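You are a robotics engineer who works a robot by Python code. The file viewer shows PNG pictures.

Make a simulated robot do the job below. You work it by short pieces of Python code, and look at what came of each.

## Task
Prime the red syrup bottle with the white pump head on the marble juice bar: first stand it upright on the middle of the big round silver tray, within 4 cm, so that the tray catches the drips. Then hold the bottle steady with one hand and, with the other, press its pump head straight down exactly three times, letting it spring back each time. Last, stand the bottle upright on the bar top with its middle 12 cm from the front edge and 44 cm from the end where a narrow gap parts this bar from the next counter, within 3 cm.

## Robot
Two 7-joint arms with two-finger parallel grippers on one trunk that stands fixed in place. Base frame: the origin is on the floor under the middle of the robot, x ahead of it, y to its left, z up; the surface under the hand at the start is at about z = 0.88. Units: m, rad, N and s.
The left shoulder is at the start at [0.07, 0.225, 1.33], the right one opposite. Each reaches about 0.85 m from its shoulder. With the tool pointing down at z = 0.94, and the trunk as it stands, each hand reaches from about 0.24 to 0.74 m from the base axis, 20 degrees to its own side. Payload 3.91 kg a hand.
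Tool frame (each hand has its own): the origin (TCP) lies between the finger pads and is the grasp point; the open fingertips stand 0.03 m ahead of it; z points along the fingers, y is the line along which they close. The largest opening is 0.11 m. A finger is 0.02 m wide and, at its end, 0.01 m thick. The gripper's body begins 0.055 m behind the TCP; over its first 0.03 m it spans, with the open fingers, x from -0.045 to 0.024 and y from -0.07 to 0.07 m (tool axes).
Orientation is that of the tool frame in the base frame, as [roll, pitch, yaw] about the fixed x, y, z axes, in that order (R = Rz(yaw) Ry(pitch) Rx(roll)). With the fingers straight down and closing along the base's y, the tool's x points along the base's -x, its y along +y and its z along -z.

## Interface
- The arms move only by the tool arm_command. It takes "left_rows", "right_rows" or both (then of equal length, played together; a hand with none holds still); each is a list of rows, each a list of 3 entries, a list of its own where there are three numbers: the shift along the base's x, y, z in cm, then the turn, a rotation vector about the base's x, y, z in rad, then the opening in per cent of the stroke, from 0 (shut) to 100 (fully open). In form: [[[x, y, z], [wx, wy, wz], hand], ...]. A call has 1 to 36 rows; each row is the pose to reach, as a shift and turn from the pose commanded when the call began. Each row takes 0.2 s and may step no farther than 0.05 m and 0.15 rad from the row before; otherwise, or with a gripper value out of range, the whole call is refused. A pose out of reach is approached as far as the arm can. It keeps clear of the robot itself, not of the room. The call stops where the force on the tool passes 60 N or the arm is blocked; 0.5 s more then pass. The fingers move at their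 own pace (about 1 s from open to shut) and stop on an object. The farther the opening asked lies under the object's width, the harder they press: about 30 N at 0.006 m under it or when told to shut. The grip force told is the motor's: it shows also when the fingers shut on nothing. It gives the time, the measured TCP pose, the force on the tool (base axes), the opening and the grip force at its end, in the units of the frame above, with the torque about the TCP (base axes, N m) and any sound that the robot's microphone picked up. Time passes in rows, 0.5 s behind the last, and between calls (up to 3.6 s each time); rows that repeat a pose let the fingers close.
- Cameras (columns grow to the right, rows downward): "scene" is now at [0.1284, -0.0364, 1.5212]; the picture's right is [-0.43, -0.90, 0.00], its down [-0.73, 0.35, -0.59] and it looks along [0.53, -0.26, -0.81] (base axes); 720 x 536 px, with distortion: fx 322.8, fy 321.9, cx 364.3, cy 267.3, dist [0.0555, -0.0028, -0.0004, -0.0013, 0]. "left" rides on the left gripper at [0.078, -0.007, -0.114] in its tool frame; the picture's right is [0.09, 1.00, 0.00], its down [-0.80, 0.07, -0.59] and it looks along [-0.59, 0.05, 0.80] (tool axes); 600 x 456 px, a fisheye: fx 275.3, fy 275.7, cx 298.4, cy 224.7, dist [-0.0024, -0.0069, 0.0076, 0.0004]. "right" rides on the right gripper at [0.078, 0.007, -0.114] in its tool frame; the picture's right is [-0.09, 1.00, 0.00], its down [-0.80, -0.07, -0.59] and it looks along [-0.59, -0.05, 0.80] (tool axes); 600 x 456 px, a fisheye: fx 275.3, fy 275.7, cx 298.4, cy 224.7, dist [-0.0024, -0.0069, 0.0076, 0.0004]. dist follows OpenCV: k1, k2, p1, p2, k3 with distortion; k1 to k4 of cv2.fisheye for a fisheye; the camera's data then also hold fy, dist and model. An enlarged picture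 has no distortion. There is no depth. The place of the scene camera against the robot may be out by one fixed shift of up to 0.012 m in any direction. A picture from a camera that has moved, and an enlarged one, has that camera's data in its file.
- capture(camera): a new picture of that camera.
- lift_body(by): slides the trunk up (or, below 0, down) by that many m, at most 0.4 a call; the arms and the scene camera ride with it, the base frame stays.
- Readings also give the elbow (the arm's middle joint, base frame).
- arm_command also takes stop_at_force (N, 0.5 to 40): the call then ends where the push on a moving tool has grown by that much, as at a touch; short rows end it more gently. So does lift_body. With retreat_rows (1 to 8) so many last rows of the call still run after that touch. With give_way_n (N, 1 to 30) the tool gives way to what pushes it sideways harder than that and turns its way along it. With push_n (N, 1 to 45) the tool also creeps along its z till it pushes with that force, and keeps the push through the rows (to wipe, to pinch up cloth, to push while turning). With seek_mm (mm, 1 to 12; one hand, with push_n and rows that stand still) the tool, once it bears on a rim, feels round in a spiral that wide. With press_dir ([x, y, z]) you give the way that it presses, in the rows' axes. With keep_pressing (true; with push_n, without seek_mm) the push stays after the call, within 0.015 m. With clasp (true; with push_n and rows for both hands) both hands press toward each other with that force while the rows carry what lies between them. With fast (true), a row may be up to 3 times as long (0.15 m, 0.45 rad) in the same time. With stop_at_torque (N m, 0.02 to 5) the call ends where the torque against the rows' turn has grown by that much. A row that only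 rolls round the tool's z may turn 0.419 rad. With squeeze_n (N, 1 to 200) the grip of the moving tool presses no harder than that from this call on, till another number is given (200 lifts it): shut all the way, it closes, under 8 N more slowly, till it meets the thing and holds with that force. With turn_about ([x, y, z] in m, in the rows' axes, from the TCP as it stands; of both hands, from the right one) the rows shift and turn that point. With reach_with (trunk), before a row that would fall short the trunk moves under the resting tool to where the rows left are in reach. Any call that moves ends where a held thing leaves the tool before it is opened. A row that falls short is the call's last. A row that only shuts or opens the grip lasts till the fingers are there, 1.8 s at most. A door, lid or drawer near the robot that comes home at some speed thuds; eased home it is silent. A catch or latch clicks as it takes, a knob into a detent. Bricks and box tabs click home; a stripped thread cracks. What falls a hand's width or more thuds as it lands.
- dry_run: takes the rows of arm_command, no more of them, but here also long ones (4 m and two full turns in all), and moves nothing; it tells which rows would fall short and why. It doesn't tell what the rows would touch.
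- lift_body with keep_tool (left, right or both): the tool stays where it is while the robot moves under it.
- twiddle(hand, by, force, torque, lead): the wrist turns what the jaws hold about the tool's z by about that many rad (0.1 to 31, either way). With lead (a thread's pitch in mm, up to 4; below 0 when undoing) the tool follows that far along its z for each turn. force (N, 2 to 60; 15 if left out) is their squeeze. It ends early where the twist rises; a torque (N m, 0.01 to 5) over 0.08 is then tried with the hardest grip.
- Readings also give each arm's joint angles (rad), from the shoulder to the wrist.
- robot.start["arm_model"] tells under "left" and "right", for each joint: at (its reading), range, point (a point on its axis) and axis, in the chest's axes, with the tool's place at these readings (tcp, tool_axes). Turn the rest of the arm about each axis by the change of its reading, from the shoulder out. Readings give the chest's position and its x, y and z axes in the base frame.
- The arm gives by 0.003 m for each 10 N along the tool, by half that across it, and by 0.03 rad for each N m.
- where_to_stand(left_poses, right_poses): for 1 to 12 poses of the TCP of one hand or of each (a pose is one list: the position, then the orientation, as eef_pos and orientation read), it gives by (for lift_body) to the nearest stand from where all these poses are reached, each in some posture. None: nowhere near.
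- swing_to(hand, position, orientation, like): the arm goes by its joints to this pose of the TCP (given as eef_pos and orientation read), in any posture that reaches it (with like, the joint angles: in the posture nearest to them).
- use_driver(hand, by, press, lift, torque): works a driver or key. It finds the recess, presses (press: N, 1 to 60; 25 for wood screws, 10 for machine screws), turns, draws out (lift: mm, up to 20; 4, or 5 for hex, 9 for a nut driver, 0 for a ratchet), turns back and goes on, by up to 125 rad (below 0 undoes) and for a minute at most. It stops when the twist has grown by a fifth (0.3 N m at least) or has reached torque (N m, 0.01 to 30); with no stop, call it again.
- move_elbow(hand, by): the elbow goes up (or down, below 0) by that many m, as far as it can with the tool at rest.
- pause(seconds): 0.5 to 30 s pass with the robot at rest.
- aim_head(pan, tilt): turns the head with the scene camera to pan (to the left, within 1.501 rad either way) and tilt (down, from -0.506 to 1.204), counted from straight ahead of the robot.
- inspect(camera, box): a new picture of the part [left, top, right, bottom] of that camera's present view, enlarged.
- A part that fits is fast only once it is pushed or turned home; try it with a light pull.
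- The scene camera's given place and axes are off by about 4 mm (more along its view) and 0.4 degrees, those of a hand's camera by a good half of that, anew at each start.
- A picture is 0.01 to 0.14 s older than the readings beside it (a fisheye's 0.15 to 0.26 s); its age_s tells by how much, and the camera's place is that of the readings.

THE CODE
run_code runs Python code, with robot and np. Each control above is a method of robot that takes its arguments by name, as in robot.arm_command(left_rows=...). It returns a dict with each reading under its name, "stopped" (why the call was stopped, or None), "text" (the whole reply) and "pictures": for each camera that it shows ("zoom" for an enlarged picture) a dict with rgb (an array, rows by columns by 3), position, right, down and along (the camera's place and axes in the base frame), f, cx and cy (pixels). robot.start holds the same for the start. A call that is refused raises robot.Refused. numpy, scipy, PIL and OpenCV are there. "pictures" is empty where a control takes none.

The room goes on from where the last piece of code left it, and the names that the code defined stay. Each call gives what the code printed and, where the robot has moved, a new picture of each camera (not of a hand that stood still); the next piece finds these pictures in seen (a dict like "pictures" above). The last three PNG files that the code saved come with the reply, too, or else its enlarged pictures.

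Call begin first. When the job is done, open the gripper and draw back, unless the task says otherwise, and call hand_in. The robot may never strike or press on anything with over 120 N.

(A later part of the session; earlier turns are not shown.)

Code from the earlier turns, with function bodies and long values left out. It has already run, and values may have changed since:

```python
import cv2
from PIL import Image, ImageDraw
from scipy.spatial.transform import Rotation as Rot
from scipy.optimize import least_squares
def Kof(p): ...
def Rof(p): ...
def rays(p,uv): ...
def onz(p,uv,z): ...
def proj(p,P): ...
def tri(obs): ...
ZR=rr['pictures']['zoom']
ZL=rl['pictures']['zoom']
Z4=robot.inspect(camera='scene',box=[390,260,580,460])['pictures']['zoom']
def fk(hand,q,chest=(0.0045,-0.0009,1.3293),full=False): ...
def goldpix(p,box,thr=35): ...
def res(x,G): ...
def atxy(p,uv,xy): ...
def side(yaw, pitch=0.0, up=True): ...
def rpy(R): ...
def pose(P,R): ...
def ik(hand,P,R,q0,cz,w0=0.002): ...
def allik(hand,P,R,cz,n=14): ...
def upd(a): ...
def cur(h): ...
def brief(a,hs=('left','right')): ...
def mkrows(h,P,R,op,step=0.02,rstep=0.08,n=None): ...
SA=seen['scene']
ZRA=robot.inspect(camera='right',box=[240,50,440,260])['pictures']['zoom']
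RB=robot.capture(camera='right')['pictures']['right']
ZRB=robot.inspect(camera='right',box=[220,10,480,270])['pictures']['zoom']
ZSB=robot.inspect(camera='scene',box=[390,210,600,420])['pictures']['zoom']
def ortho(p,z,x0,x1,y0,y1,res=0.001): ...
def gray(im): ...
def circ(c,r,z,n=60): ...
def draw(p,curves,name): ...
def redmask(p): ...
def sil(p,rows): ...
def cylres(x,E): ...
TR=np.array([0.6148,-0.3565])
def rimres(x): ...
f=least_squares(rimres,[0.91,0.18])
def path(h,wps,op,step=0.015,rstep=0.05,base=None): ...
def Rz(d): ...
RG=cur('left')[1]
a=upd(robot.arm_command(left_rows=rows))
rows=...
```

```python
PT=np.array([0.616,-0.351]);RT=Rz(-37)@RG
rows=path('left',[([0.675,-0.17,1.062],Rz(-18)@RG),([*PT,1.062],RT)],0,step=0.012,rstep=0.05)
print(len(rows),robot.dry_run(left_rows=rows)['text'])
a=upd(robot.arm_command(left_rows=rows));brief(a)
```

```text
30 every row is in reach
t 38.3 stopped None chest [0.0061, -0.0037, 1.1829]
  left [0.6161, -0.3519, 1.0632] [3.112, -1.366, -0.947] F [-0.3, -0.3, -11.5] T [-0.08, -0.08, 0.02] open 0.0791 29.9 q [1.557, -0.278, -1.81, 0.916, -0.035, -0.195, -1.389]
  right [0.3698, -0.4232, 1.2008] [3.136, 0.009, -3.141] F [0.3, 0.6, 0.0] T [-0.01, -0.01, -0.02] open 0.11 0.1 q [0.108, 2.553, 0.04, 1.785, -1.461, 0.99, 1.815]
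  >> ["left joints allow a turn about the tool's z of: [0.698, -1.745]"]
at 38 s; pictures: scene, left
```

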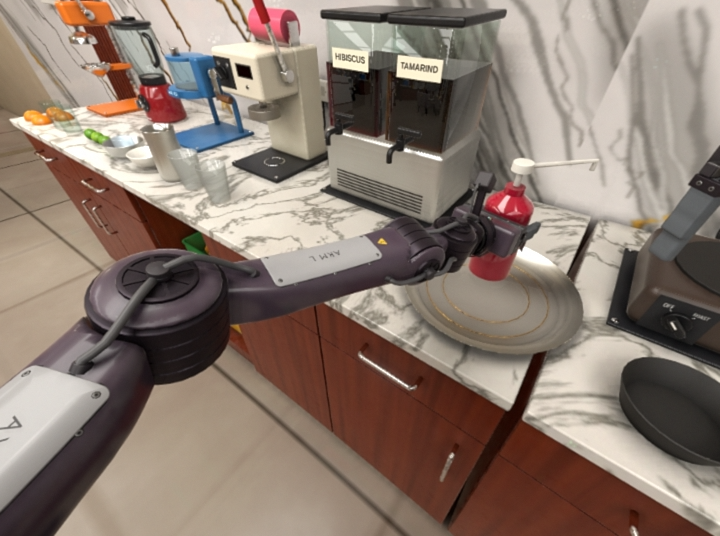

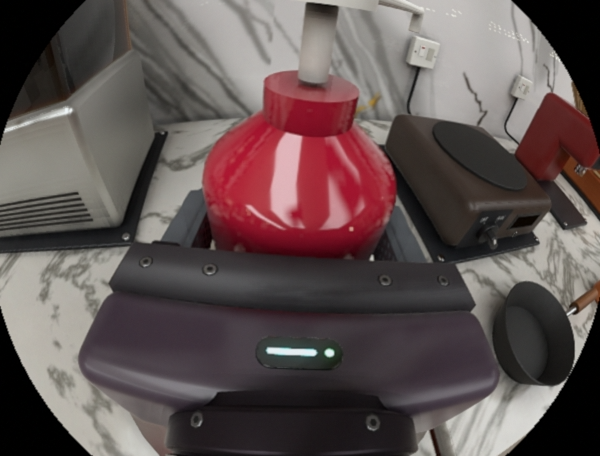

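```python
a=upd(robot.arm_command(left_rows=path('left',[([*PT,1.015],None)],0,step=0.007)));brief(a,['left'])
rows=[[[0,0,-0.15*(i+1)],[0,0,0],0] for i in range(22)]
a=upd(robot.arm_command(left_rows=rows,stop_at_force=6));brief(a,['left'])
a=upd(robot.pause(seconds=1.0));brief(a,['left'])
ZS2=robot.inspect(camera='scene',box=[390,140,620,370])['pictures']['zoom']
```

```text
t 40.9 stopped None chest [0.0062, -0.0033, 1.1829]
  left [0.6169, -0.3518, 1.0145] [3.112, -1.366, -0.947] F [-0.2, -0.2, -10.3] T [-0.05, -0.06, 0.02] open 0.0791 30.5 q [1.463, -0.302, -1.871, 0.852, 0.049, -0.18, -1.431]
  >> ["left joints allow a turn about the tool's z of: [0.524, -1.571]"]
t 44.9 stopped stopped in row 18 (left hand): the force on the tool changed by as much as was asked; the commanded pose now lies on the row's line, as far along as the tool got chest [0.0055, -0.0038, 1.1816]
  left [0.6147, -0.3511, 0.9955] [3.12, -1.368, -0.957] F [0.5, -0.4, -7.0] T [-0.15, -0.14, 0.01] open 0.0791 30.5 q [1.419, -0.319, -1.895, 0.808, 0.084, -0.166, -1.449]
  >> ["left joints allow a turn about the tool's z of: [0.349, -1.396]", "stopped in row 18 (left hand): the force on the tool changed by as much as was asked; the commanded pose now lies on the row's line, as far along as the tool got"]
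t 45.9 stopped None chest [0.0054, -0.0041, 1.1816]
  left [0.6148, -0.351, 0.9955] [3.116, -1.369, -0.953] F [-0.4, -0.8, -7.3] T [-0.12, -0.07, -0.01] open 0.0791 30.1 q [1.419, -0.318, -1.895, 0.81, 0.086, -0.164, -1.449]
at 46 s; pictures: scene, left, 123_zoom.png
```

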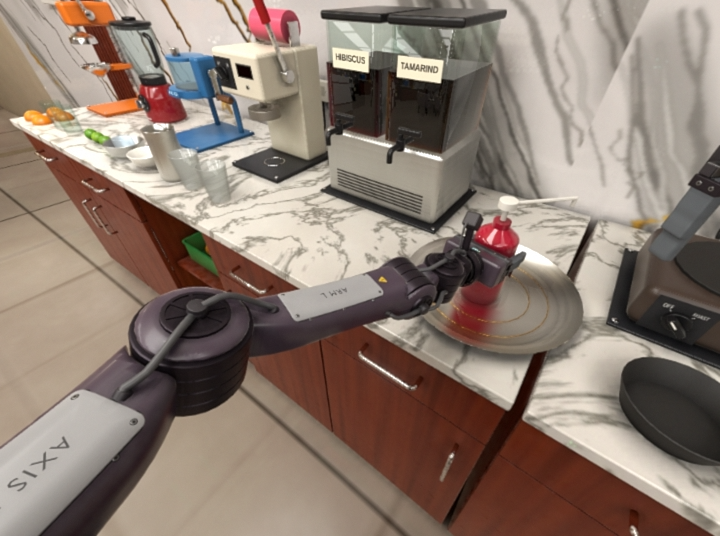

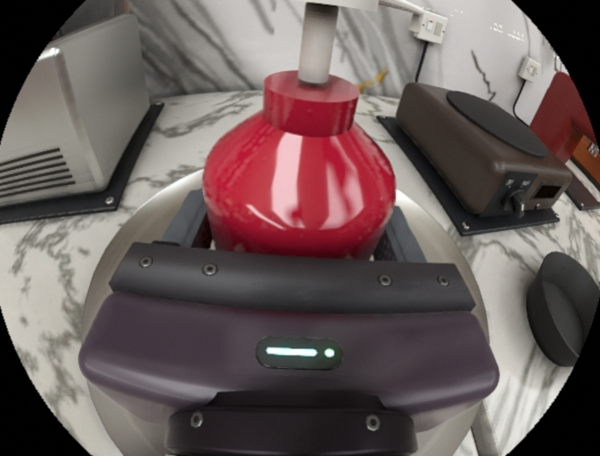

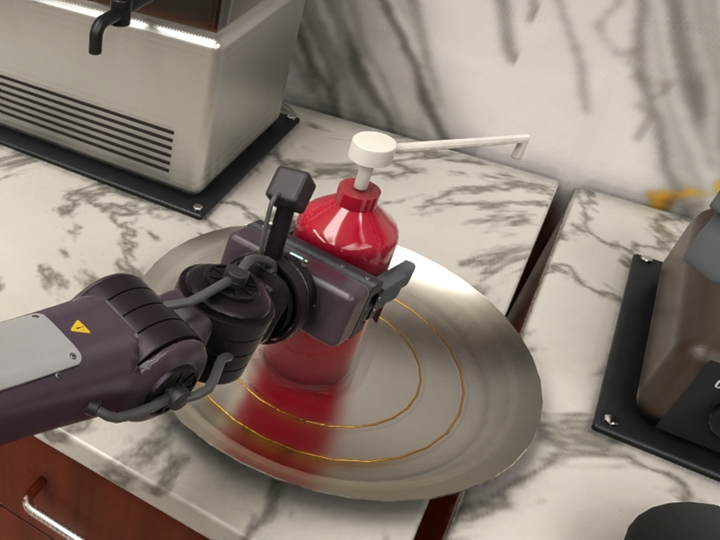

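```python
a=upd(robot.arm_command(left_rows=[[[0,0,-0.1],[0,0,0],0],[[0,0,-0.2],[0,0,0],0]]+[[[0,0,-0.2],[0,0,0],0]]*3));brief(a,['left'])
if a['left_force'][2]<-4:
    a=upd(robot.arm_command(left_rows=[[[0,0,-0.1],[0,0,0],0]]*4));brief(a,['left'])
a=upd(robot.arm_command(left_rows=[[[0,0,0],[0,0,0],80],[[0,0,0],[0,0,0],100],[[0,0,0],[0,0,0],100]]));brief(a,['left'])
a=upd(robot.pause(seconds=2.0));brief(a,['left'])
ZS3=robot.inspect(camera='scene',box=[390,140,620,370])['pictures']['zoom']
```

```text
t 46.9 stopped None chest [0.0039, -0.0028, 1.1828]
  left [0.6147, -0.3511, 0.9954] [3.125, -1.367, -0.96] F [0.4, 0.4, 2.3] T [0.0, -0.11, 0.0] open 0.0791 29.8 q [1.415, -0.325, -1.895, 0.798, 0.086, -0.161, -1.45]
  >> ["left joints allow a turn about the tool's z of: [0.349, -1.396]"]
t 49.4 stopped None chest [0.0041, -0.003, 1.1827]
  left [0.6143, -0.3508, 0.996] [3.118, -1.37, -0.956] F [0.2, -0.4, 0.4] T [0.03, -0.01, -0.03] open 0.1099 0.0 q [1.417, -0.321, -1.895, 0.805, 0.087, -0.164, -1.45]
  >> ["left joints allow a turn about the tool's z of: [0.349, -1.396]"]
t 51.4 stopped None chest [0.0041, -0.003, 1.1827]
  left [0.6143, -0.3502, 0.9955] [3.118, -1.37, -0.957] F [-0.4, -0.6, 0.6] T [0.0, 0.02, -0.01] open 0.1099 0.1 q [1.417, -0.321, -1.895, 0.806, 0.086, -0.164, -1.45]
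at 51 s; pictures: scene, left, 128_zoom.png
```

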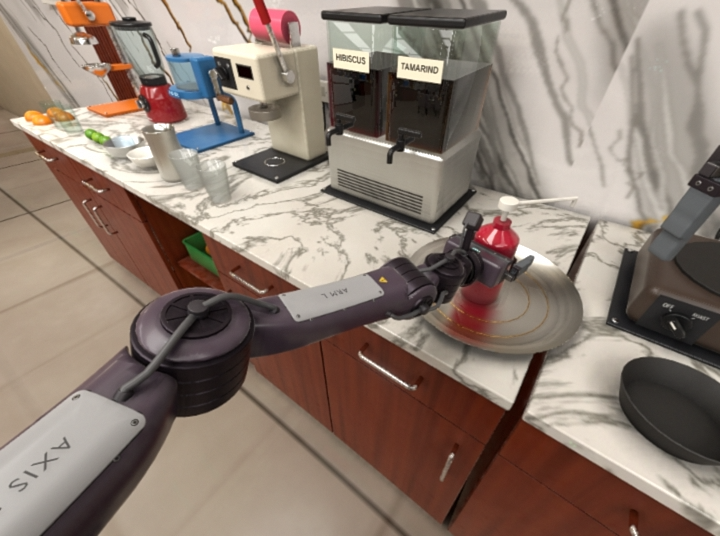

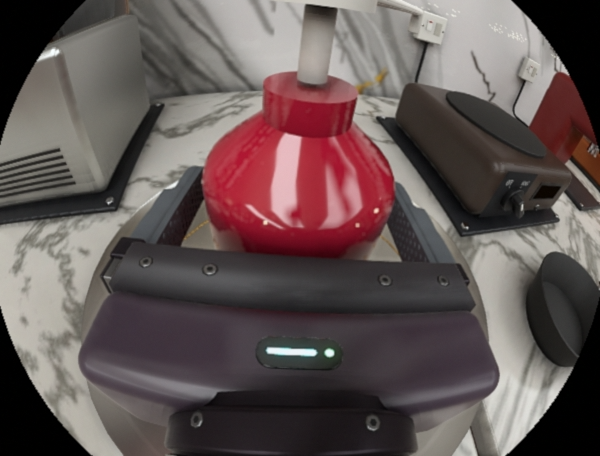

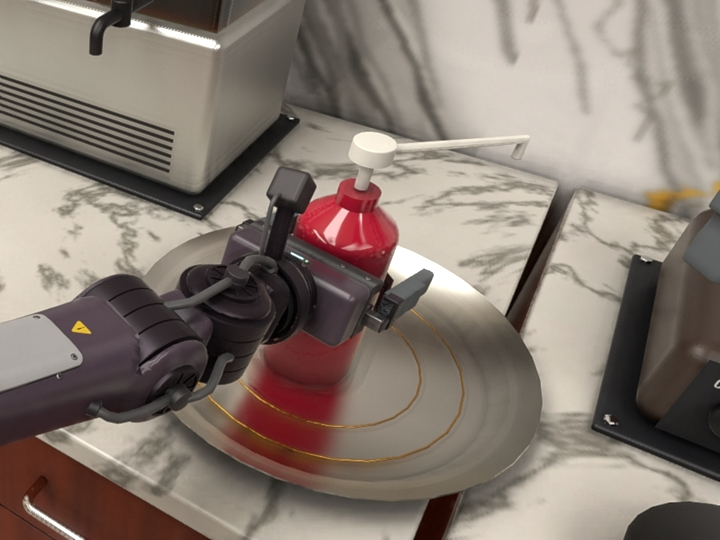

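```python
a=upd(robot.arm_command(left_rows=[[[0,0,0],[0,0,0],82]]*2))
a=upd(robot.arm_command(left_rows=[[[0,0,0],[0,0,0],0]]*4,squeeze_n=30));brief(a)
H=np.array([0.6143,-0.3502,1.106])
for pit in [68,72,76]:
  for yaw in [-13,-25]:
    RP=side(np.radians(yaw),np.radians(pit),False)
    off=0.03*RP[:,2]+0.005*RP[:,0]
    rows=path('right',[(H-off+[0,0,0.06],RP),(H-off-[0,0,0.035],None)],0,step=0.02,rstep=0.08)
    print(pit,yaw,len(rows),robot.dry_run(right_rows=rows)['text'])
```

```text
t 54.4 stopped None chest [0.0042, -0.0028, 1.1822]
  left [0.6161, -0.3511, 0.9941] [3.117, -1.367, -0.953] F [0.2, -0.2, -0.3] T [-0.05, -0.02, -0.03] open 0.0792 29.8 q [1.417, -0.325, -1.895, 0.799, 0.082, -0.159, -1.45]
  right [0.3698, -0.4235, 1.2019] [3.136, 0.009, -3.139] F [0.8, 0.6, -0.4] T [-0.01, 0.0, -0.04] open 0.11 0.0 q [0.105, 2.553, 0.04, 1.782, -1.459, 0.99, 1.813]
  >> ["left joints allow a turn about the tool's z of: [0.349, -1.396]"]
68 -13 18 every row is in reach
68 -25 18 every row is in reach
72 -13 18 every row is in reach
72 -25 18 right hand would fall short: row 12, 13, 14 (row 12: joint 2, 5 at its end (1 is at the shoulder); short by 0.011 m and 0.017 rad; another posture of the arm reaches the last pose; with reach_with the robot looks for a place from which the rows are in reach)
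76 -13 18 right hand would fall short: row 11, 12, 13, 14, 15 (row 11: joint 2, 5 at its end (1 is at the shoulder); short by 0.011 m and 0.017 rad; another posture of the arm reaches the last pose; with reach_with the robot looks for a place from which the rows are in reach)
76 -25 18 right hand would fall short: row 10, 11, 12, 13, 14, 15, 16 (row 10: joint 2, 5 at its end (1 is at the shoulder); short by 0.011 m and 0.017 rad; another posture of the arm reaches the last pose; with reach_with the robot looks for a place from which the rows are in reach)
at 54 s; pictures: scene, left
```

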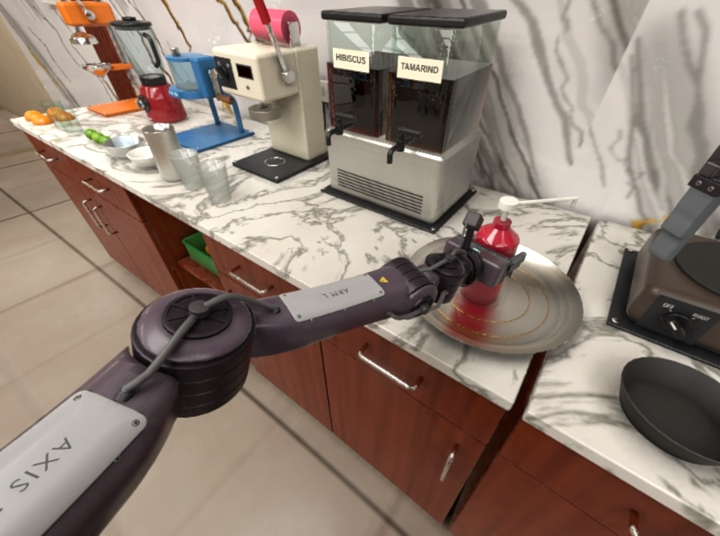

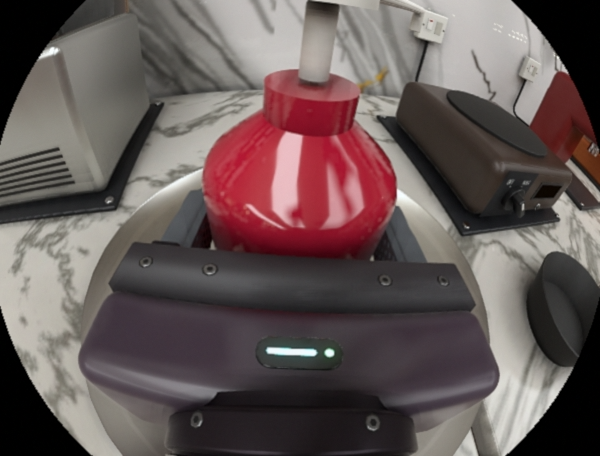

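```python
RP=side(np.radians(-8),np.radians(70),False)
off=0.03*RP[:,2]+0.005*RP[:,0]
H=np.array([0.615,-0.351,1.106])
rows=path('right',[(H-off+[0,0,0.055],RP),(H-off-[0,0,0.035],None)],0,step=0.02,rstep=0.08)
t=robot.dry_run(right_rows=rows)['text'];print(t)
if t.startswith('every'):
    upd(robot.arm_command(right_rows=[[[0,0,0],[0,0,0],0]]))
    a=upd(robot.arm_command(right_rows=path('right',[(H-off+[0,0,0.055],RP)],0,step=0.012,rstep=0.05)));brief(a)
    a=upd(robot.pause(seconds=0.6))
    ZS4=robot.inspect(camera='scene',box=[450,120,600,270])['pictures']['zoom']
    ZR4=robot.inspect(camera='right',box=[230,130,370,270])['pictures']['zoom']
```

```text
every row is in reach
t 60.7 stopped None chest [0.0056, -0.0026, 1.1833]
  left [0.616, -0.3512, 0.9941] [3.117, -1.365, -0.956] F [-0.4, 2.0, -0.3] T [0.03, -0.08, 0.02] open 0.0792 29.5 q [1.417, -0.323, -1.895, 0.803, 0.082, -0.162, -1.45]
  right [0.6094, -0.35, 1.1907] [-3.139, 0.344, 3.004] F [0.5, -0.3, -0.2] T [-0.01, 0.02, 0.02] open 0.0002 23.3 q [-0.609, 2.55, 0.714, 1.253, -1.306, 0.579, 2.218]
  >> ["right joints allow a turn about the tool's z of: [0.873, -5.236]"]
at 61 s; pictures: scene, right, 143_zoom.png, 144_zoom.png
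```

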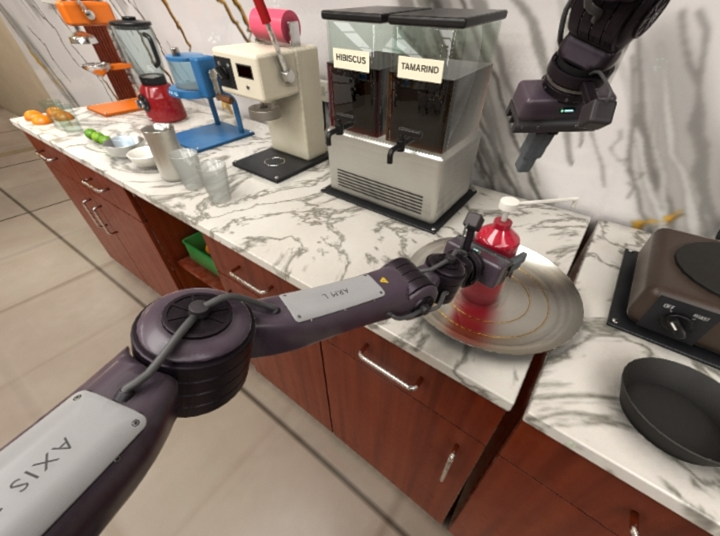

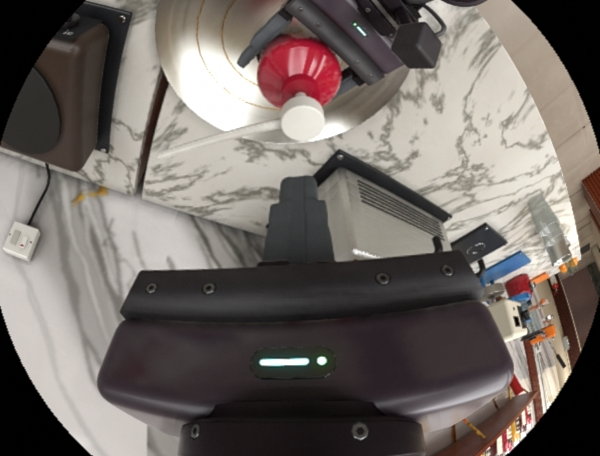

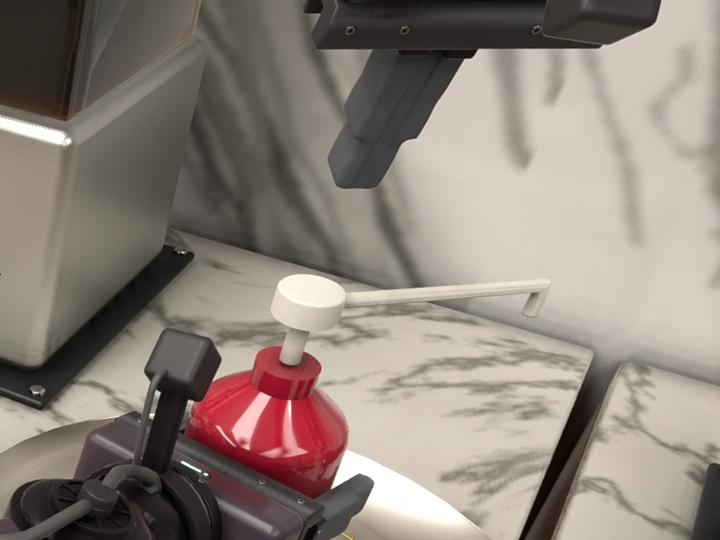

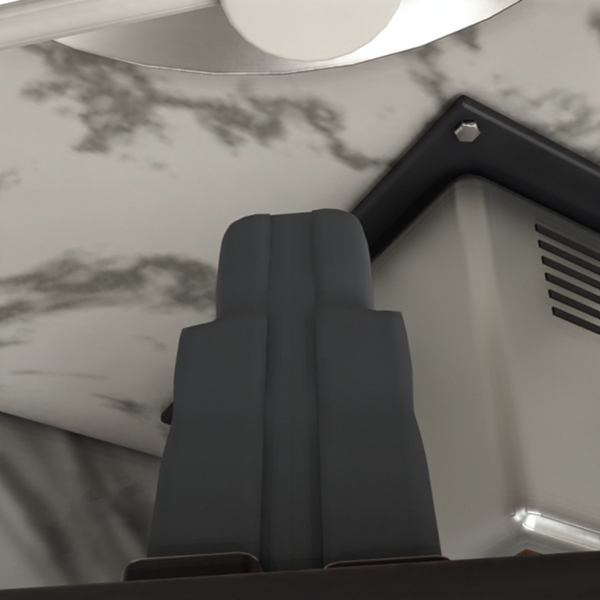

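```python
RH=seen['right']
ZR5=robot.inspect(camera='right',box=[250,70,350,200])['pictures']['zoom']
print(onz(RH,[[302.5,123]],1.106))
p,R=cur('right');print('tip edge',p+0.03*R[:,2]+0.005*R[:,0])
draw(ZR5,[circ(H,0.0165,1.106),circ(H,0.001,1.106),np.array([p+R@np.array(v) for v in [[0.01,-0.01,0.03],[0.01,0.01,0.03],[-0.01,0.01,0.03],[-0.01,-0.01,0.03],[0.01,-0.01,0.03]]])],'a.png')
print(tri([(RH,[302.5,123]),(ZS4,[310,290])]))
print('scene view of tip',proj(ZS4,[p+0.03*R[:,2],H]))
```

```text
[[ 0.6147 -0.3452  1.106 ]]
tip edge [ 0.615  -0.3507  1.1606]
(array([ 0.6102, -0.3426,  1.1161]), [0.0026376937171937887, 0.0026376937171938117])
scene view of tip [[351.1288 192.6434]
 [319.771  305.8526]]
at 61 s; pictures: a.png
```

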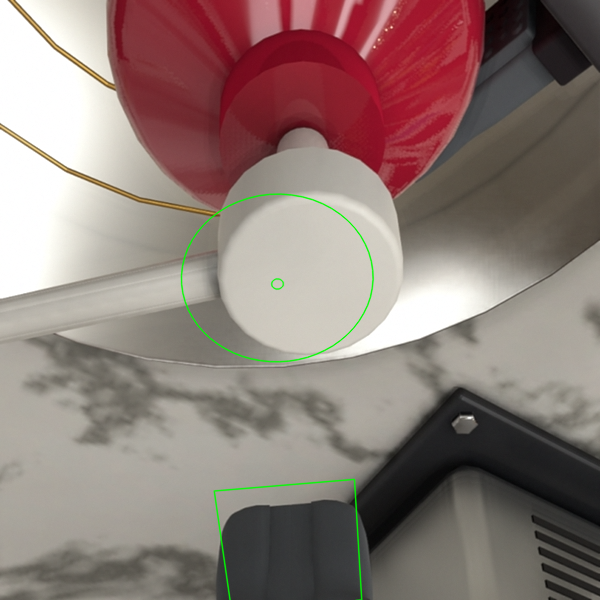

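```python
H=np.array([0.6135,-0.346,1.108])
a=upd(robot.arm_command(right_rows=path('right',[(H-off+[0,0,0.022],RP)],0,step=0.006)));brief(a)
a=upd(robot.pause(seconds=0.6))
ZR6=robot.inspect(camera='right',box=[250,90,350,220])['pictures']['zoom']
ZS6=robot.inspect(camera='scene',box=[470,150,560,240])['pictures']['zoom']
p,R=cur('right');print('tip edge',p+0.03*R[:,2]+0.005*R[:,0])
draw(ZR6,[circ(H,0.0158,H[2]),circ(H,0.001,H[2]),np.array([p+R@np.array(v) for v in [[0.01,-0.01,0.03],[0.01,0.01,0.03],[-0.01,0.01,0.03],[-0.01,-0.01,0.03],[0.01,-0.01,0.03]]])],'a.png')
Image.fromarray(ZS6['rgb']).save('b.png')
```

```text
t 63.2 stopped None chest [0.0058, -0.0025, 1.1833]
  left [0.616, -0.3512, 0.9941] [3.117, -1.365, -0.956] F [-0.5, 0.2, -1.7] T [-0.01, -0.04, -0.01] open 0.0792 29.9 q [1.417, -0.323, -1.895, 0.803, 0.082, -0.164, -1.45]
  right [0.6091, -0.3454, 1.1611] [3.14, 0.349, 2.993] F [-0.4, 0.3, 0.6] T [0.0, -0.03, 0.0] open 0.0002 23.4 q [-0.634, 2.499, 0.728, 1.344, -1.255, 0.504, 2.293]
  >> ["right joints allow a turn about the tool's z of: [0.698, -5.236]"]
tip edge [ 0.6148 -0.3462  1.1314]
at 64 s; pictures: scene, right, a.png, b.png
```

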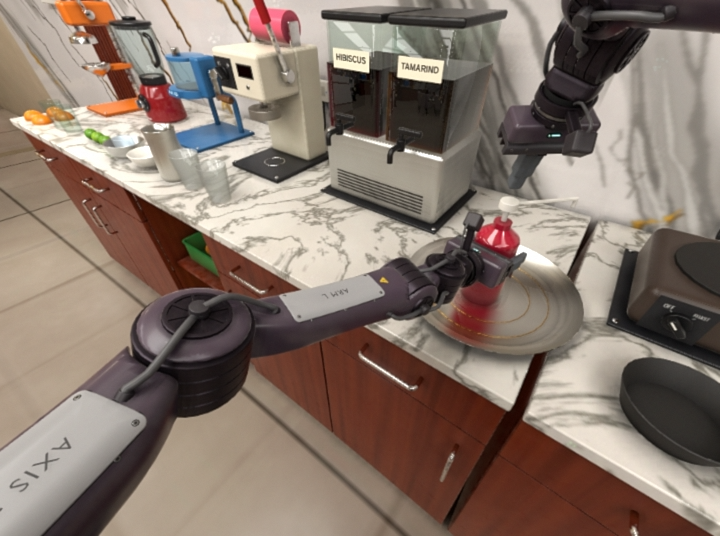

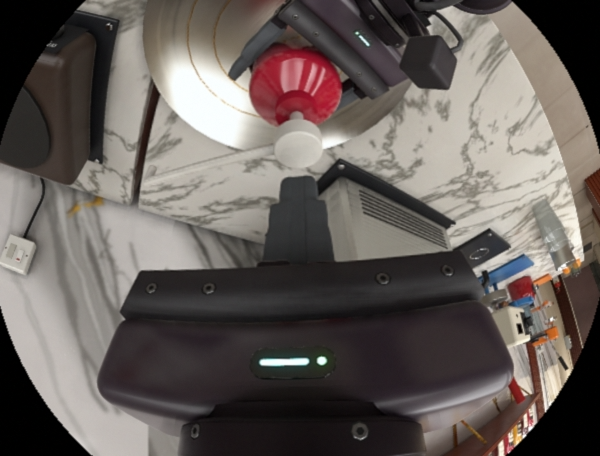

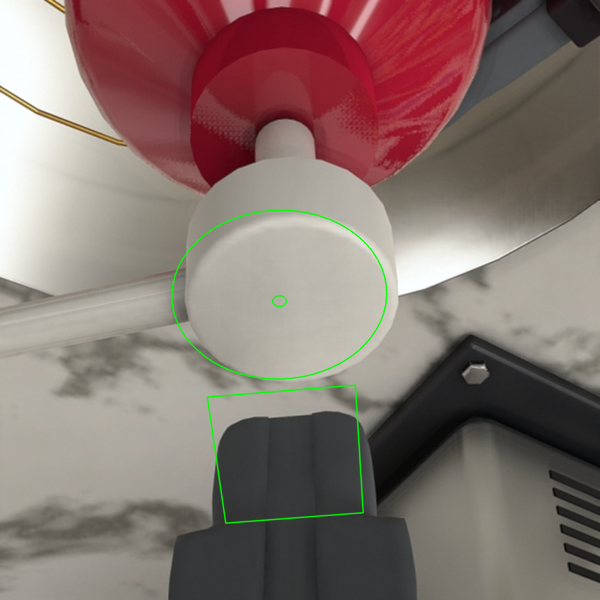

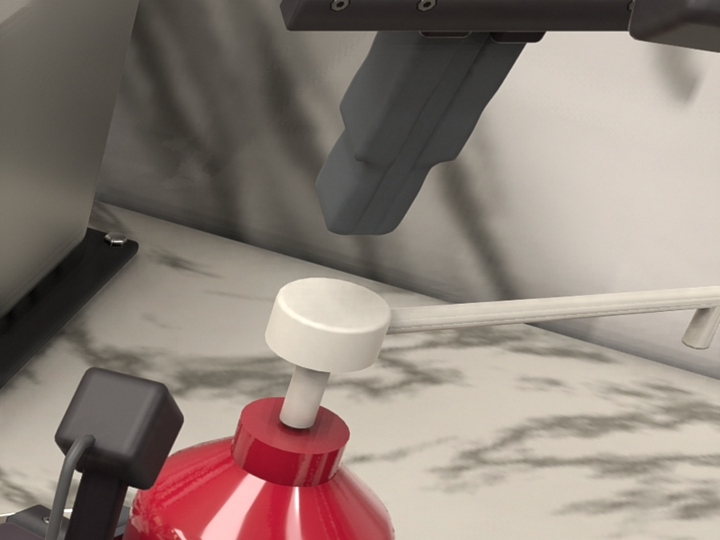

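```python
TOP=cur('right')
a=upd(robot.arm_command(right_rows=[[[0,0,-0.4*(i+1)],[0,0,0],0] for i in range(4)]));brief(a,['right'])
cmd=-0.016;log=[]
for k in range(16):
    a=upd(robot.arm_command(right_rows=[[[0,0,-0.3],[0,0,0],0]]*3));cmd-=0.003
    log.append((cmd,*a['right_eef_pos'],*a['right_force'],a['left_force'][2]))
    print(np.round(log[-1],4),a['stopped'],[l for l in a['text'].split('\n') if 'sound' in l or 'hear' in l])
    if a['stopped'] or a['right_force'][2]>30: break
    if len(log)>3 and log[-1][6]-log[-2][6]>6 and log[-3][6]>3: break
ZS7=robot.inspect(camera='scene',box=[470,150,560,240])['pictures']['zoom']
LP=robot.capture(camera='left')['pictures']['left'];Image.fromarray(LP['rgb']).save('a.png');Image.fromarray(ZS7['rgb']).save('b.png')
```

```text
t 65.0 stopped None chest [0.0058, -0.0026, 1.1833]
  right [0.6097, -0.3444, 1.1457] [3.14, 0.351, 2.995] F [-0.3, -0.3, 0.3] T [0.01, -0.02, -0.02] open 0.0002 23.6 q [-0.648, 2.478, 0.73, 1.379, -1.232, 0.475, 2.316]
  >> ["right joints allow a turn about the tool's z of: [0.698, -5.411]"]
[-0.019   0.6089 -0.3456  1.1421  0.5    -0.3    -0.1     0.3   ] None []
[-0.022   0.607  -0.3435  1.1392  0.2     0.3     0.5    -0.5   ] None []
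[-0.025   0.6074 -0.3441  1.1366  0.1     0.7     2.6    -1.3   ] None []
[-0.028   0.6079 -0.3452  1.1345  0.3    -0.1     4.8     0.4   ] None []
[-0.031   0.6087 -0.3444  1.1319 -0.2    -0.9     6.7    -0.6   ] None []
[-0.034   0.6083 -0.3453  1.1308  0.5    -0.7     7.8     0.    ] None []
[-0.037   0.6081 -0.3445  1.1284  0.     -1.      9.2     0.4   ] None []
[-0.04    0.608  -0.3441  1.1267 -0.4    -1.4    10.5     0.2   ] None []
[-0.043   0.6075 -0.3436  1.1266 -0.4    -3.6    16.4     0.2   ] None []
[-0.046   0.6073 -0.3436  1.1265 -0.7    -3.7    21.4     0.5   ] None []
[-0.049   0.6072 -0.3435  1.1265 -1.1    -4.2    25.4    -0.2   ] None []
[-0.052   0.6072 -0.3436  1.1264 -3.1    -1.7    30.8     0.2   ] None []
at 74 s; pictures: scene, right, a.png, b.png
```

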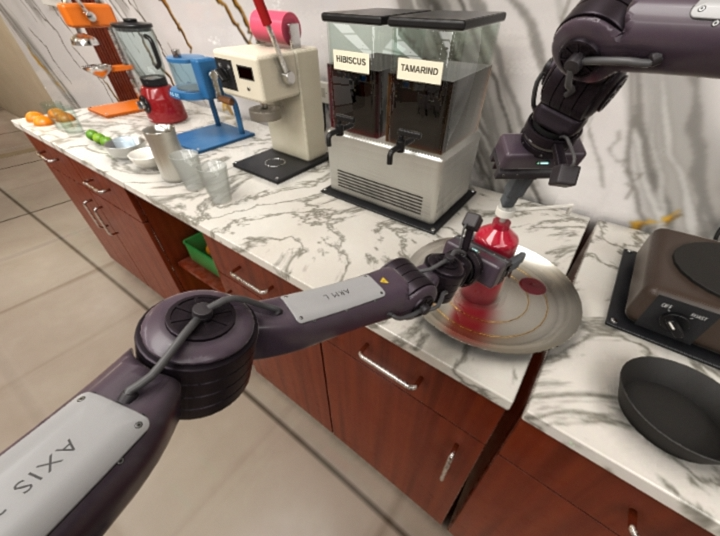

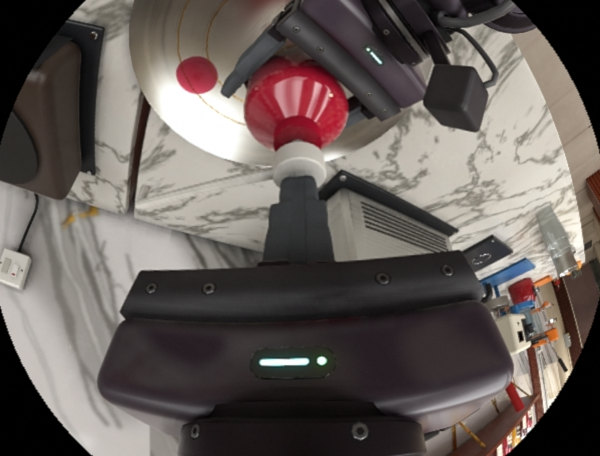

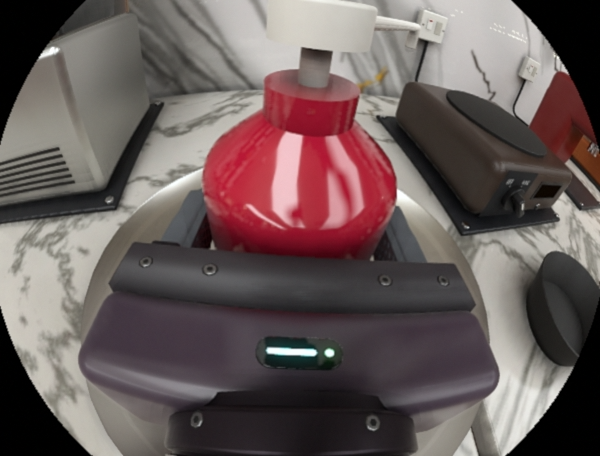

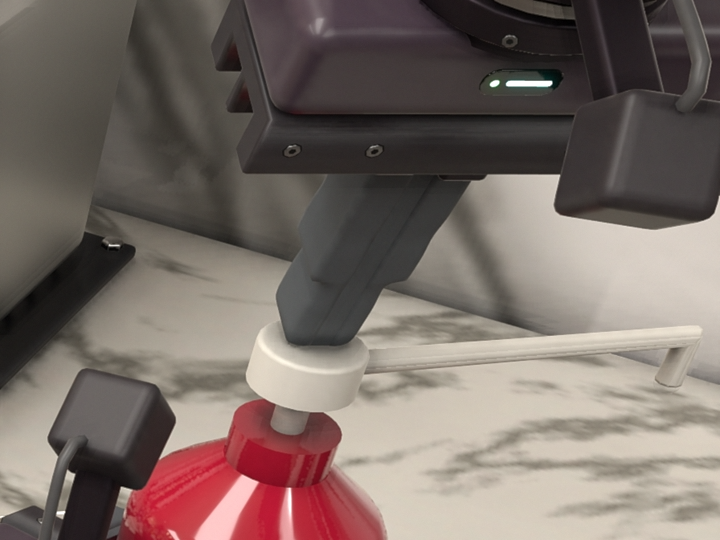

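```python
a=upd(robot.arm_command(right_rows=[[[0,0,0.5*(i+1)],[0,0,0],0] for i in range(8)]));cmd+=0.04;brief(a)
a=upd(robot.pause(seconds=1.5));brief(a,['right'])
ZS8=robot.inspect(camera='scene',box=[470,150,560,240])['pictures']['zoom']
LP=robot.capture(camera='left')['pictures']['left'];Image.fromarray(LP['rgb']).save('a.png');Image.fromarray(ZS8['rgb']).save('b.png')
```

```text
t 75.8 stopped None chest [0.0049, -0.0029, 1.1845]
  left [0.6158, -0.3507, 0.9941] [3.118, -1.366, -0.954] F [-1.1, -0.2, -0.5] T [-0.01, -0.03, -0.01] open 0.0792 29.7 q [1.417, -0.319, -1.895, 0.808, 0.084, -0.164, -1.45]
  right [0.6085, -0.3438, 1.1492] [-3.141, 0.352, 2.995] F [-0.9, -0.8, -0.2] T [-0.02, 0.0, -0.02] open 0.0002 23.0 q [-0.641, 2.484, 0.724, 1.379, -1.232, 0.482, 2.318]
  >> ["right joints allow a turn about the tool's z of: [0.698, -5.411]"]
t 77.3 stopped None chest [0.0048, -0.003, 1.1846]
  right [0.6086, -0.3439, 1.149] [-3.141, 0.354, 2.994] F [0.0, 0.6, 0.2] T [-0.02, 0.02, 0.01] open 0.0002 23.4 q [-0.641, 2.484, 0.724, 1.379, -1.232, 0.482, 2.318]
at 77 s; pictures: scene, right, a.png, b.png
```

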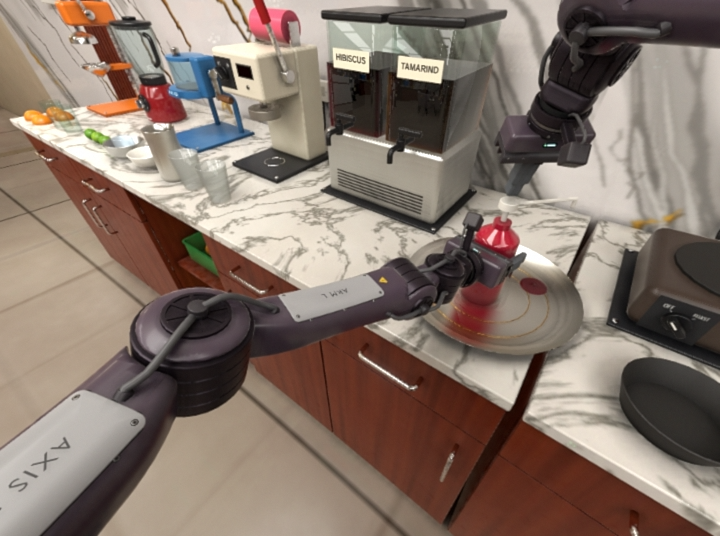

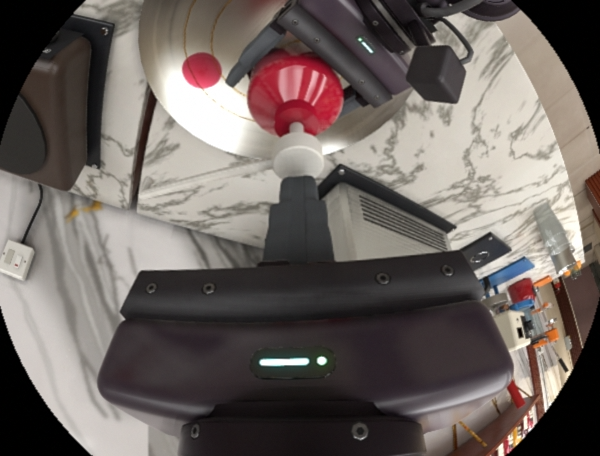

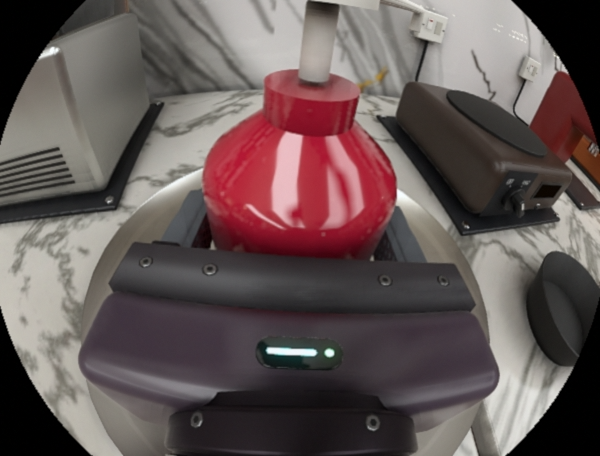

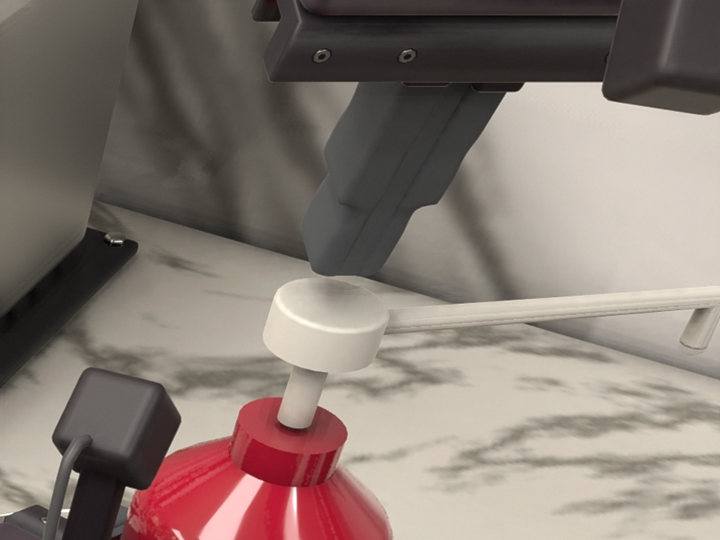

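```python
def press(tag):
    D=3.3
    rows=[[[0,0,-D*(i+1)/11],[0,0,0],0] for i in range(11)]+[[[0,0,-D],[0,0,0],0]]*3
    a=upd(robot.arm_command(right_rows=rows));print('DOWN');brief(a)
    im1=robot.capture(camera='left')['pictures']['left']['rgb']
    rows=[[[0,0,D*(i+1)/8],[0,0,0],0] for i in range(8)]
    a=upd(robot.arm_command(right_rows=rows))
    a=upd(robot.pause(seconds=1.5));print('UP');brief(a)
    im2=robot.capture(camera='left')['pictures']['left']['rgb']
    Image.fromarray(np.hstack([im1[:260,150:450],im2[:260,150:450]])).save(tag+'.png')
press('p2')
```

```text
DOWN
t 80.2 stopped None chest [0.004, -0.0024, 1.1841]
  left [0.6158, -0.3506, 0.994] [3.118, -1.366, -0.954] F [2.8, -2.6, 0.1] T [-0.06, -0.04, -0.07] open 0.0792 30.1 q [1.412, -0.328, -1.895, 0.791, 0.084, -0.155, -1.45]
  right [0.6085, -0.3446, 1.1265] [3.141, 0.367, 2.993] F [0.1, -1.6, 20.5] T [-0.08, -0.04, -0.01] open 0.0002 23.4 q [-0.667, 2.445, 0.724, 1.431, -1.185, 0.424, 2.351]
  >> ["right joints allow a turn about the tool's z of: [0.698, -5.411]"]
UP
t 83.7 stopped None chest [0.005, -0.0029, 1.1834]
  left [0.6158, -0.3506, 0.9941] [3.118, -1.366, -0.954] F [-0.6, 1.2, 0.1] T [0.01, -0.03, -0.05] open 0.0792 29.5 q [1.417, -0.319, -1.895, 0.808, 0.084, -0.164, -1.45]
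  right [0.6091, -0.3443, 1.1465] [-3.142, 0.353, 2.996] F [0.7, -0.6, 0.1] T [-0.03, 0.01, -0.04] open 0.0002 23.3 q [-0.639, 2.482, 0.719, 1.381, -1.227, 0.482, 2.32]
at 84 s; pictures: scene, p2.png
```

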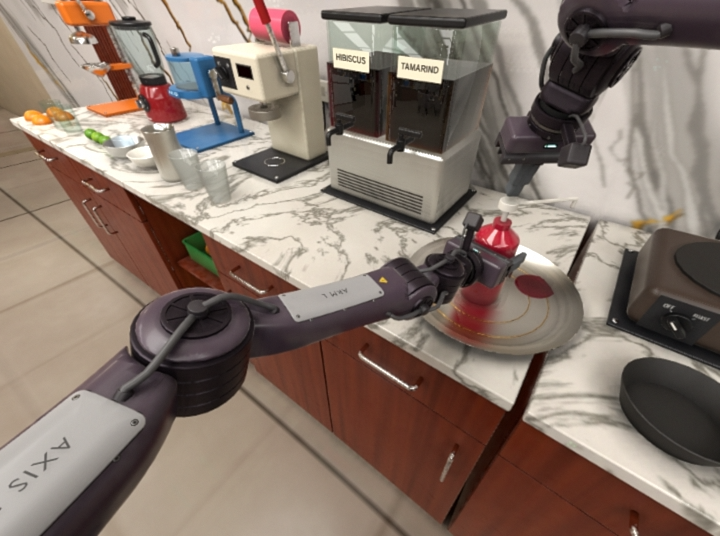

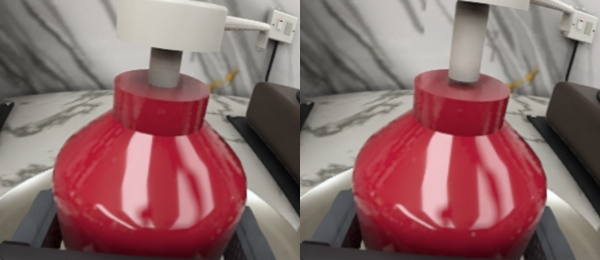

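```python
press('p3')
```

```text
DOWN
t 86.5 stopped None chest [0.0037, -0.0032, 1.183]
  left [0.6166, -0.3504, 0.9939] [3.11, -1.368, -0.947] F [2.8, -1.6, 0.0] T [-0.08, 0.0, -0.05] open 0.0792 29.7 q [1.412, -0.326, -1.895, 0.791, 0.086, -0.152, -1.45]
  right [0.6081, -0.3438, 1.1257] [-3.139, 0.363, 2.992] F [-3.3, -3.9, 21.0] T [-0.12, 0.05, 0.0] open 0.0002 23.6 q [-0.668, 2.456, 0.719, 1.424, -1.185, 0.429, 2.354]
  >> ["right joints allow a turn about the tool's z of: [0.698, -5.411]"]
UP
t 90.1 stopped None chest [0.0055, -0.0031, 1.1822]
  left [0.6167, -0.3506, 0.9939] [3.117, -1.366, -0.956] F [-0.1, 0.6, -0.4] T [0.04, -0.03, -0.01] open 0.0792 30.1 q [1.419, -0.319, -1.894, 0.812, 0.082, -0.166, -1.45]
  right [0.608, -0.3459, 1.1487] [3.141, 0.354, 2.995] F [-0.1, -0.3, -0.1] T [-0.03, -0.01, 0.01] open 0.0002 23.5 q [-0.646, 2.473, 0.74, 1.374, -1.248, 0.473, 2.306]
at 90 s; pictures: scene, p3.png
```

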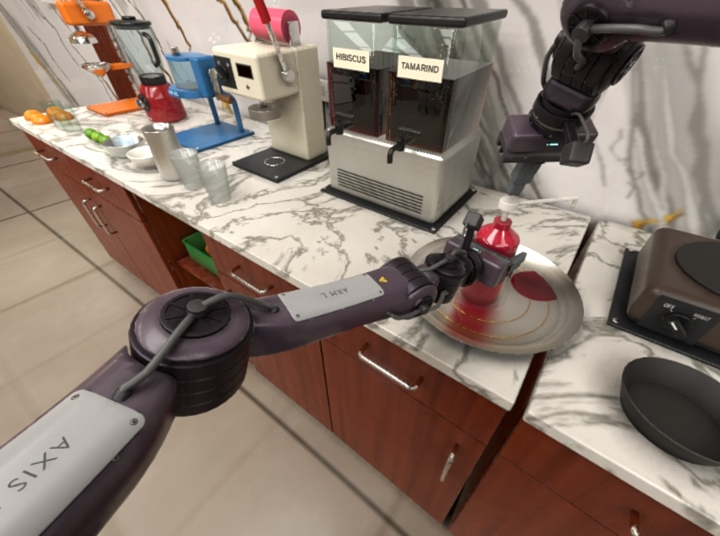

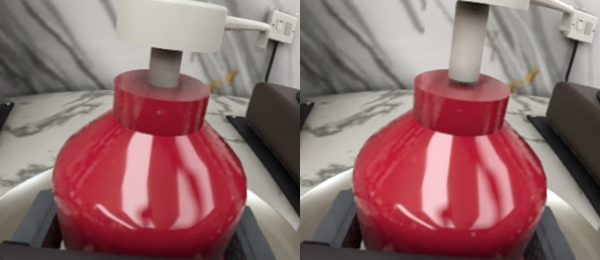

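```python
p,R=cur('right')
rows=path('right',[(p+[0,0,0.04],None),([0.40,-0.44,1.22],side(np.radians(-8),np.radians(78),False))],0,step=0.014)
t=robot.dry_run(right_rows=rows)['text'];print(t)
if t.startswith('every'):
    a=upd(robot.arm_command(right_rows=rows));brief(a)
ZB=0.875
def ortho_sd(p,z,O,e1,e2,s0,s1,d0,d1,res=0.001):
    ss=np.arange(s1,s0,-res);ds=np.arange(d1,d0,-res);S_,D_=np.meshgrid(ss,ds)
    P=np.c_[O[0]+S_.ravel()*e1[0]+D_.ravel()*e2[0],O[1]+S_.ravel()*e1[1]+D_.ravel()*e2[1],np.full(S_.size,z)]
    uv=proj(p,P).astype(np.float32)
    return cv2.remap(p['rgb'],uv[:,0].reshape(S_.shape),uv[:,1].reshape(S_.shape),cv2.INTER_LINEAR)
print('corner',onz(ZR,[[329,143]],ZB),onz(ZRA,[[322,146]],ZB),onz(ZRB,[[287,291]],ZB),onz(ZL,[[340,346]],ZB),onz(ZSB,[[401,506]],ZB),onz(Z4,[[370,498]],ZB))
print('edge',onz(ZR,[[400,211],[580,388]],ZB),onz(ZRA,[[400,229],[596,455]],ZB),onz(ZRB,[[350,358],[560,592]],ZB),onz(ZL,[[400,398],[590,587]],ZB))
O=np.array([0.369,-0.292]);ang=np.radians(45);e1=np.array([np.cos(ang),np.sin(ang)]);e2=np.array([e1[1],-e1[0]])
ims=[]
for p in [ZR,ZL,RB,SA]:
    im=np.ascontiguousarray(ortho_sd(p,ZB,O,e1,e2,-0.06,0.84,-0.04,0.16))
    cv2.line(im,(0,160),(900,160),(0,255,0),1);cv2.line(im,(840,0),(840,200),(0,255,0),1);ims.append(im)
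Image.fromarray(np.vstack(ims)).save('o.png')
```

```text
every row is in reach
t 94.6 stopped None chest [0.005, -0.0027, 1.1816]
  left [0.6168, -0.3507, 0.9939] [3.117, -1.366, -0.956] F [0.1, 0.1, 0.8] T [-0.05, -0.05, 0.07] open 0.0792 29.6 q [1.419, -0.319, -1.894, 0.805, 0.082, -0.161, -1.45]
  right [0.4008, -0.4386, 1.2188] [3.139, 0.21, 3.005] F [0.9, 0.0, 0.0] T [0.01, 0.01, 0.01] open 0.0002 23.1 q [0.182, 2.44, 0.084, 1.765, -1.395, 0.826, 2.026]
  >> ["right joints allow a turn about the tool's z of: [0.873, -5.061]"]
corner [[ 0.368  -0.2922  0.875 ]] [[ 0.3679 -0.2929  0.875 ]] [[ 0.3654 -0.2955  0.875 ]] [[ 0.3673 -0.2928  0.875 ]] [[ 0.3682 -0.288   0.875 ]] [[ 0.3711 -0.29    0.875 ]]
edge [[ 0.4229 -0.2367  0.875 ]
 [ 0.6026 -0.0596  0.875 ]] [[ 0.4386 -0.2198  0.875 ]
 [ 0.6983  0.0317  0.875 ]] [[ 0.4331 -0.2247  0.875 ]
 [ 0.8197  0.1655  0.875 ]] [[ 0.4392 -0.2082  0.875 ]
 [ 0.9082  0.2482  0.875 ]]
at 95 s; pictures: scene, right, o.png
```

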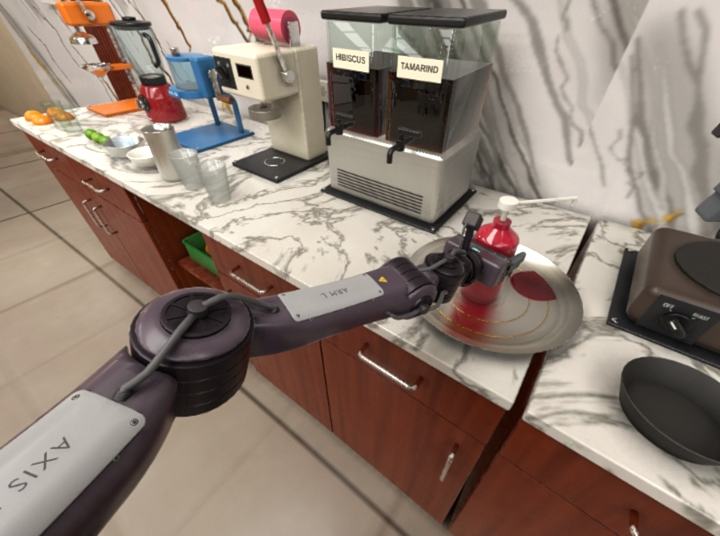

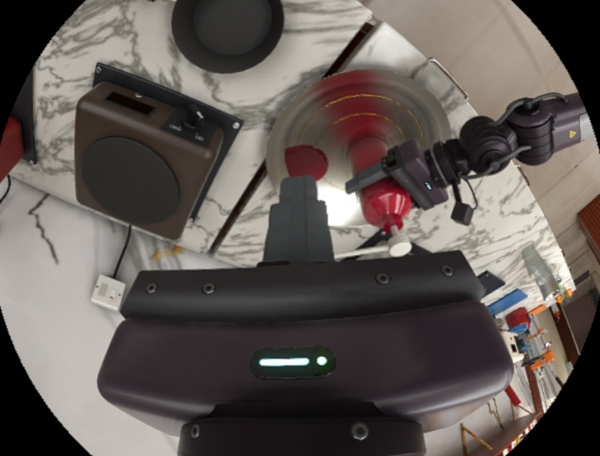

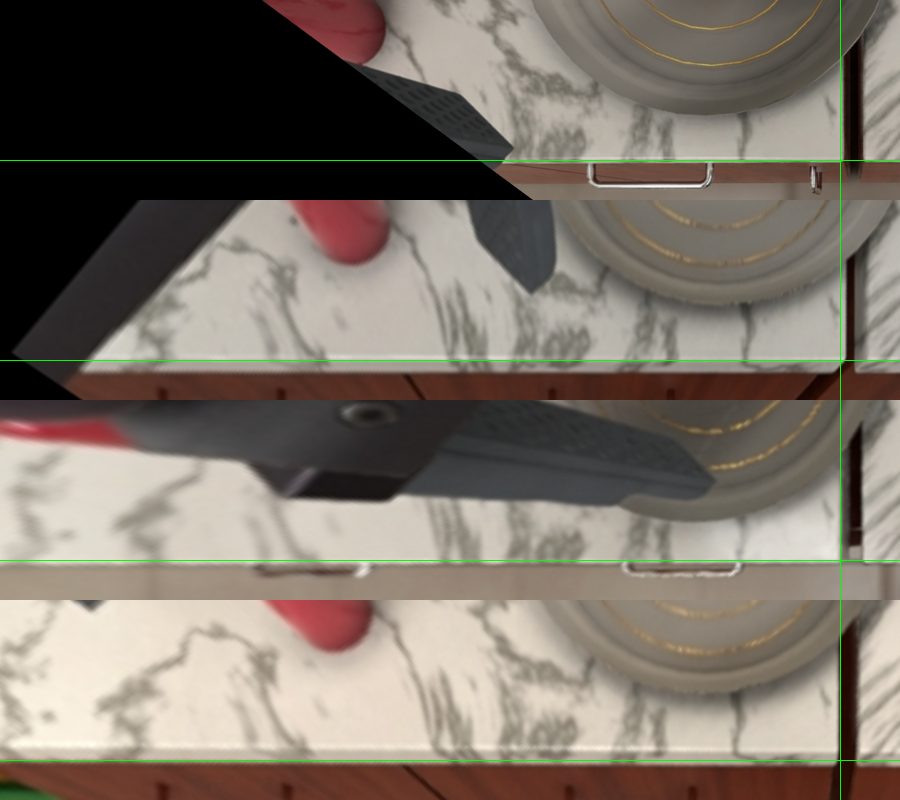

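```python
CO=np.array([0.367,-0.294]);TG=CO+0.44*e1+0.12*e2;print(TG)
robot.pause(seconds=2)
p,R=cur('left')
a=upd(robot.arm_command(left_rows=[[[0,0,0.65*(i+1)],[0,0,0],0] for i in range(10)]));brief(a,['left'])
RE=Rz(-5)@RG
if a['stopped'] is None and a['left_force'][2]<-8:
    rows=path('left',[([0.675,-0.17,1.06],Rz(-19)@RG),([0.735,-0.06,1.04],RE),([*TG,1.02],RE)],0,step=0.012,rstep=0.05)
    t=robot.dry_run(left_rows=rows)['text'];print(len(rows),t)
    if t.startswith('every'):
        a=upd(robot.arm_command(left_rows=rows));brief(a,['left'])
        a=upd(robot.pause(seconds=0.6))
        ZS9=robot.inspect(camera='scene',box=[280,130,440,300])['pictures']['zoom']
```

```text
[ 0.763  -0.0677]
t 99.5 stopped stopped in row 10 (left hand): the held thing left the tool; the commanded pose is now the measured one chest [0.004, -0.0039, 1.1821]
  left [0.6154, -0.3522, 1.0624] [3.137, -1.372, -0.979] F [1.4, -0.4, 4.9] T [0.08, -0.11, -0.09] open 0.0321 29.9 q [1.546, -0.279, -1.803, 0.901, -0.03, -0.182, -1.41]
  >> ["left joints allow a turn about the tool's z of: [0.873, -1.745]", 'stopped in row 10 (left hand): the held thing left the tool; the commanded pose is now the measured one']
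at 100 s; pictures: scene, left
```

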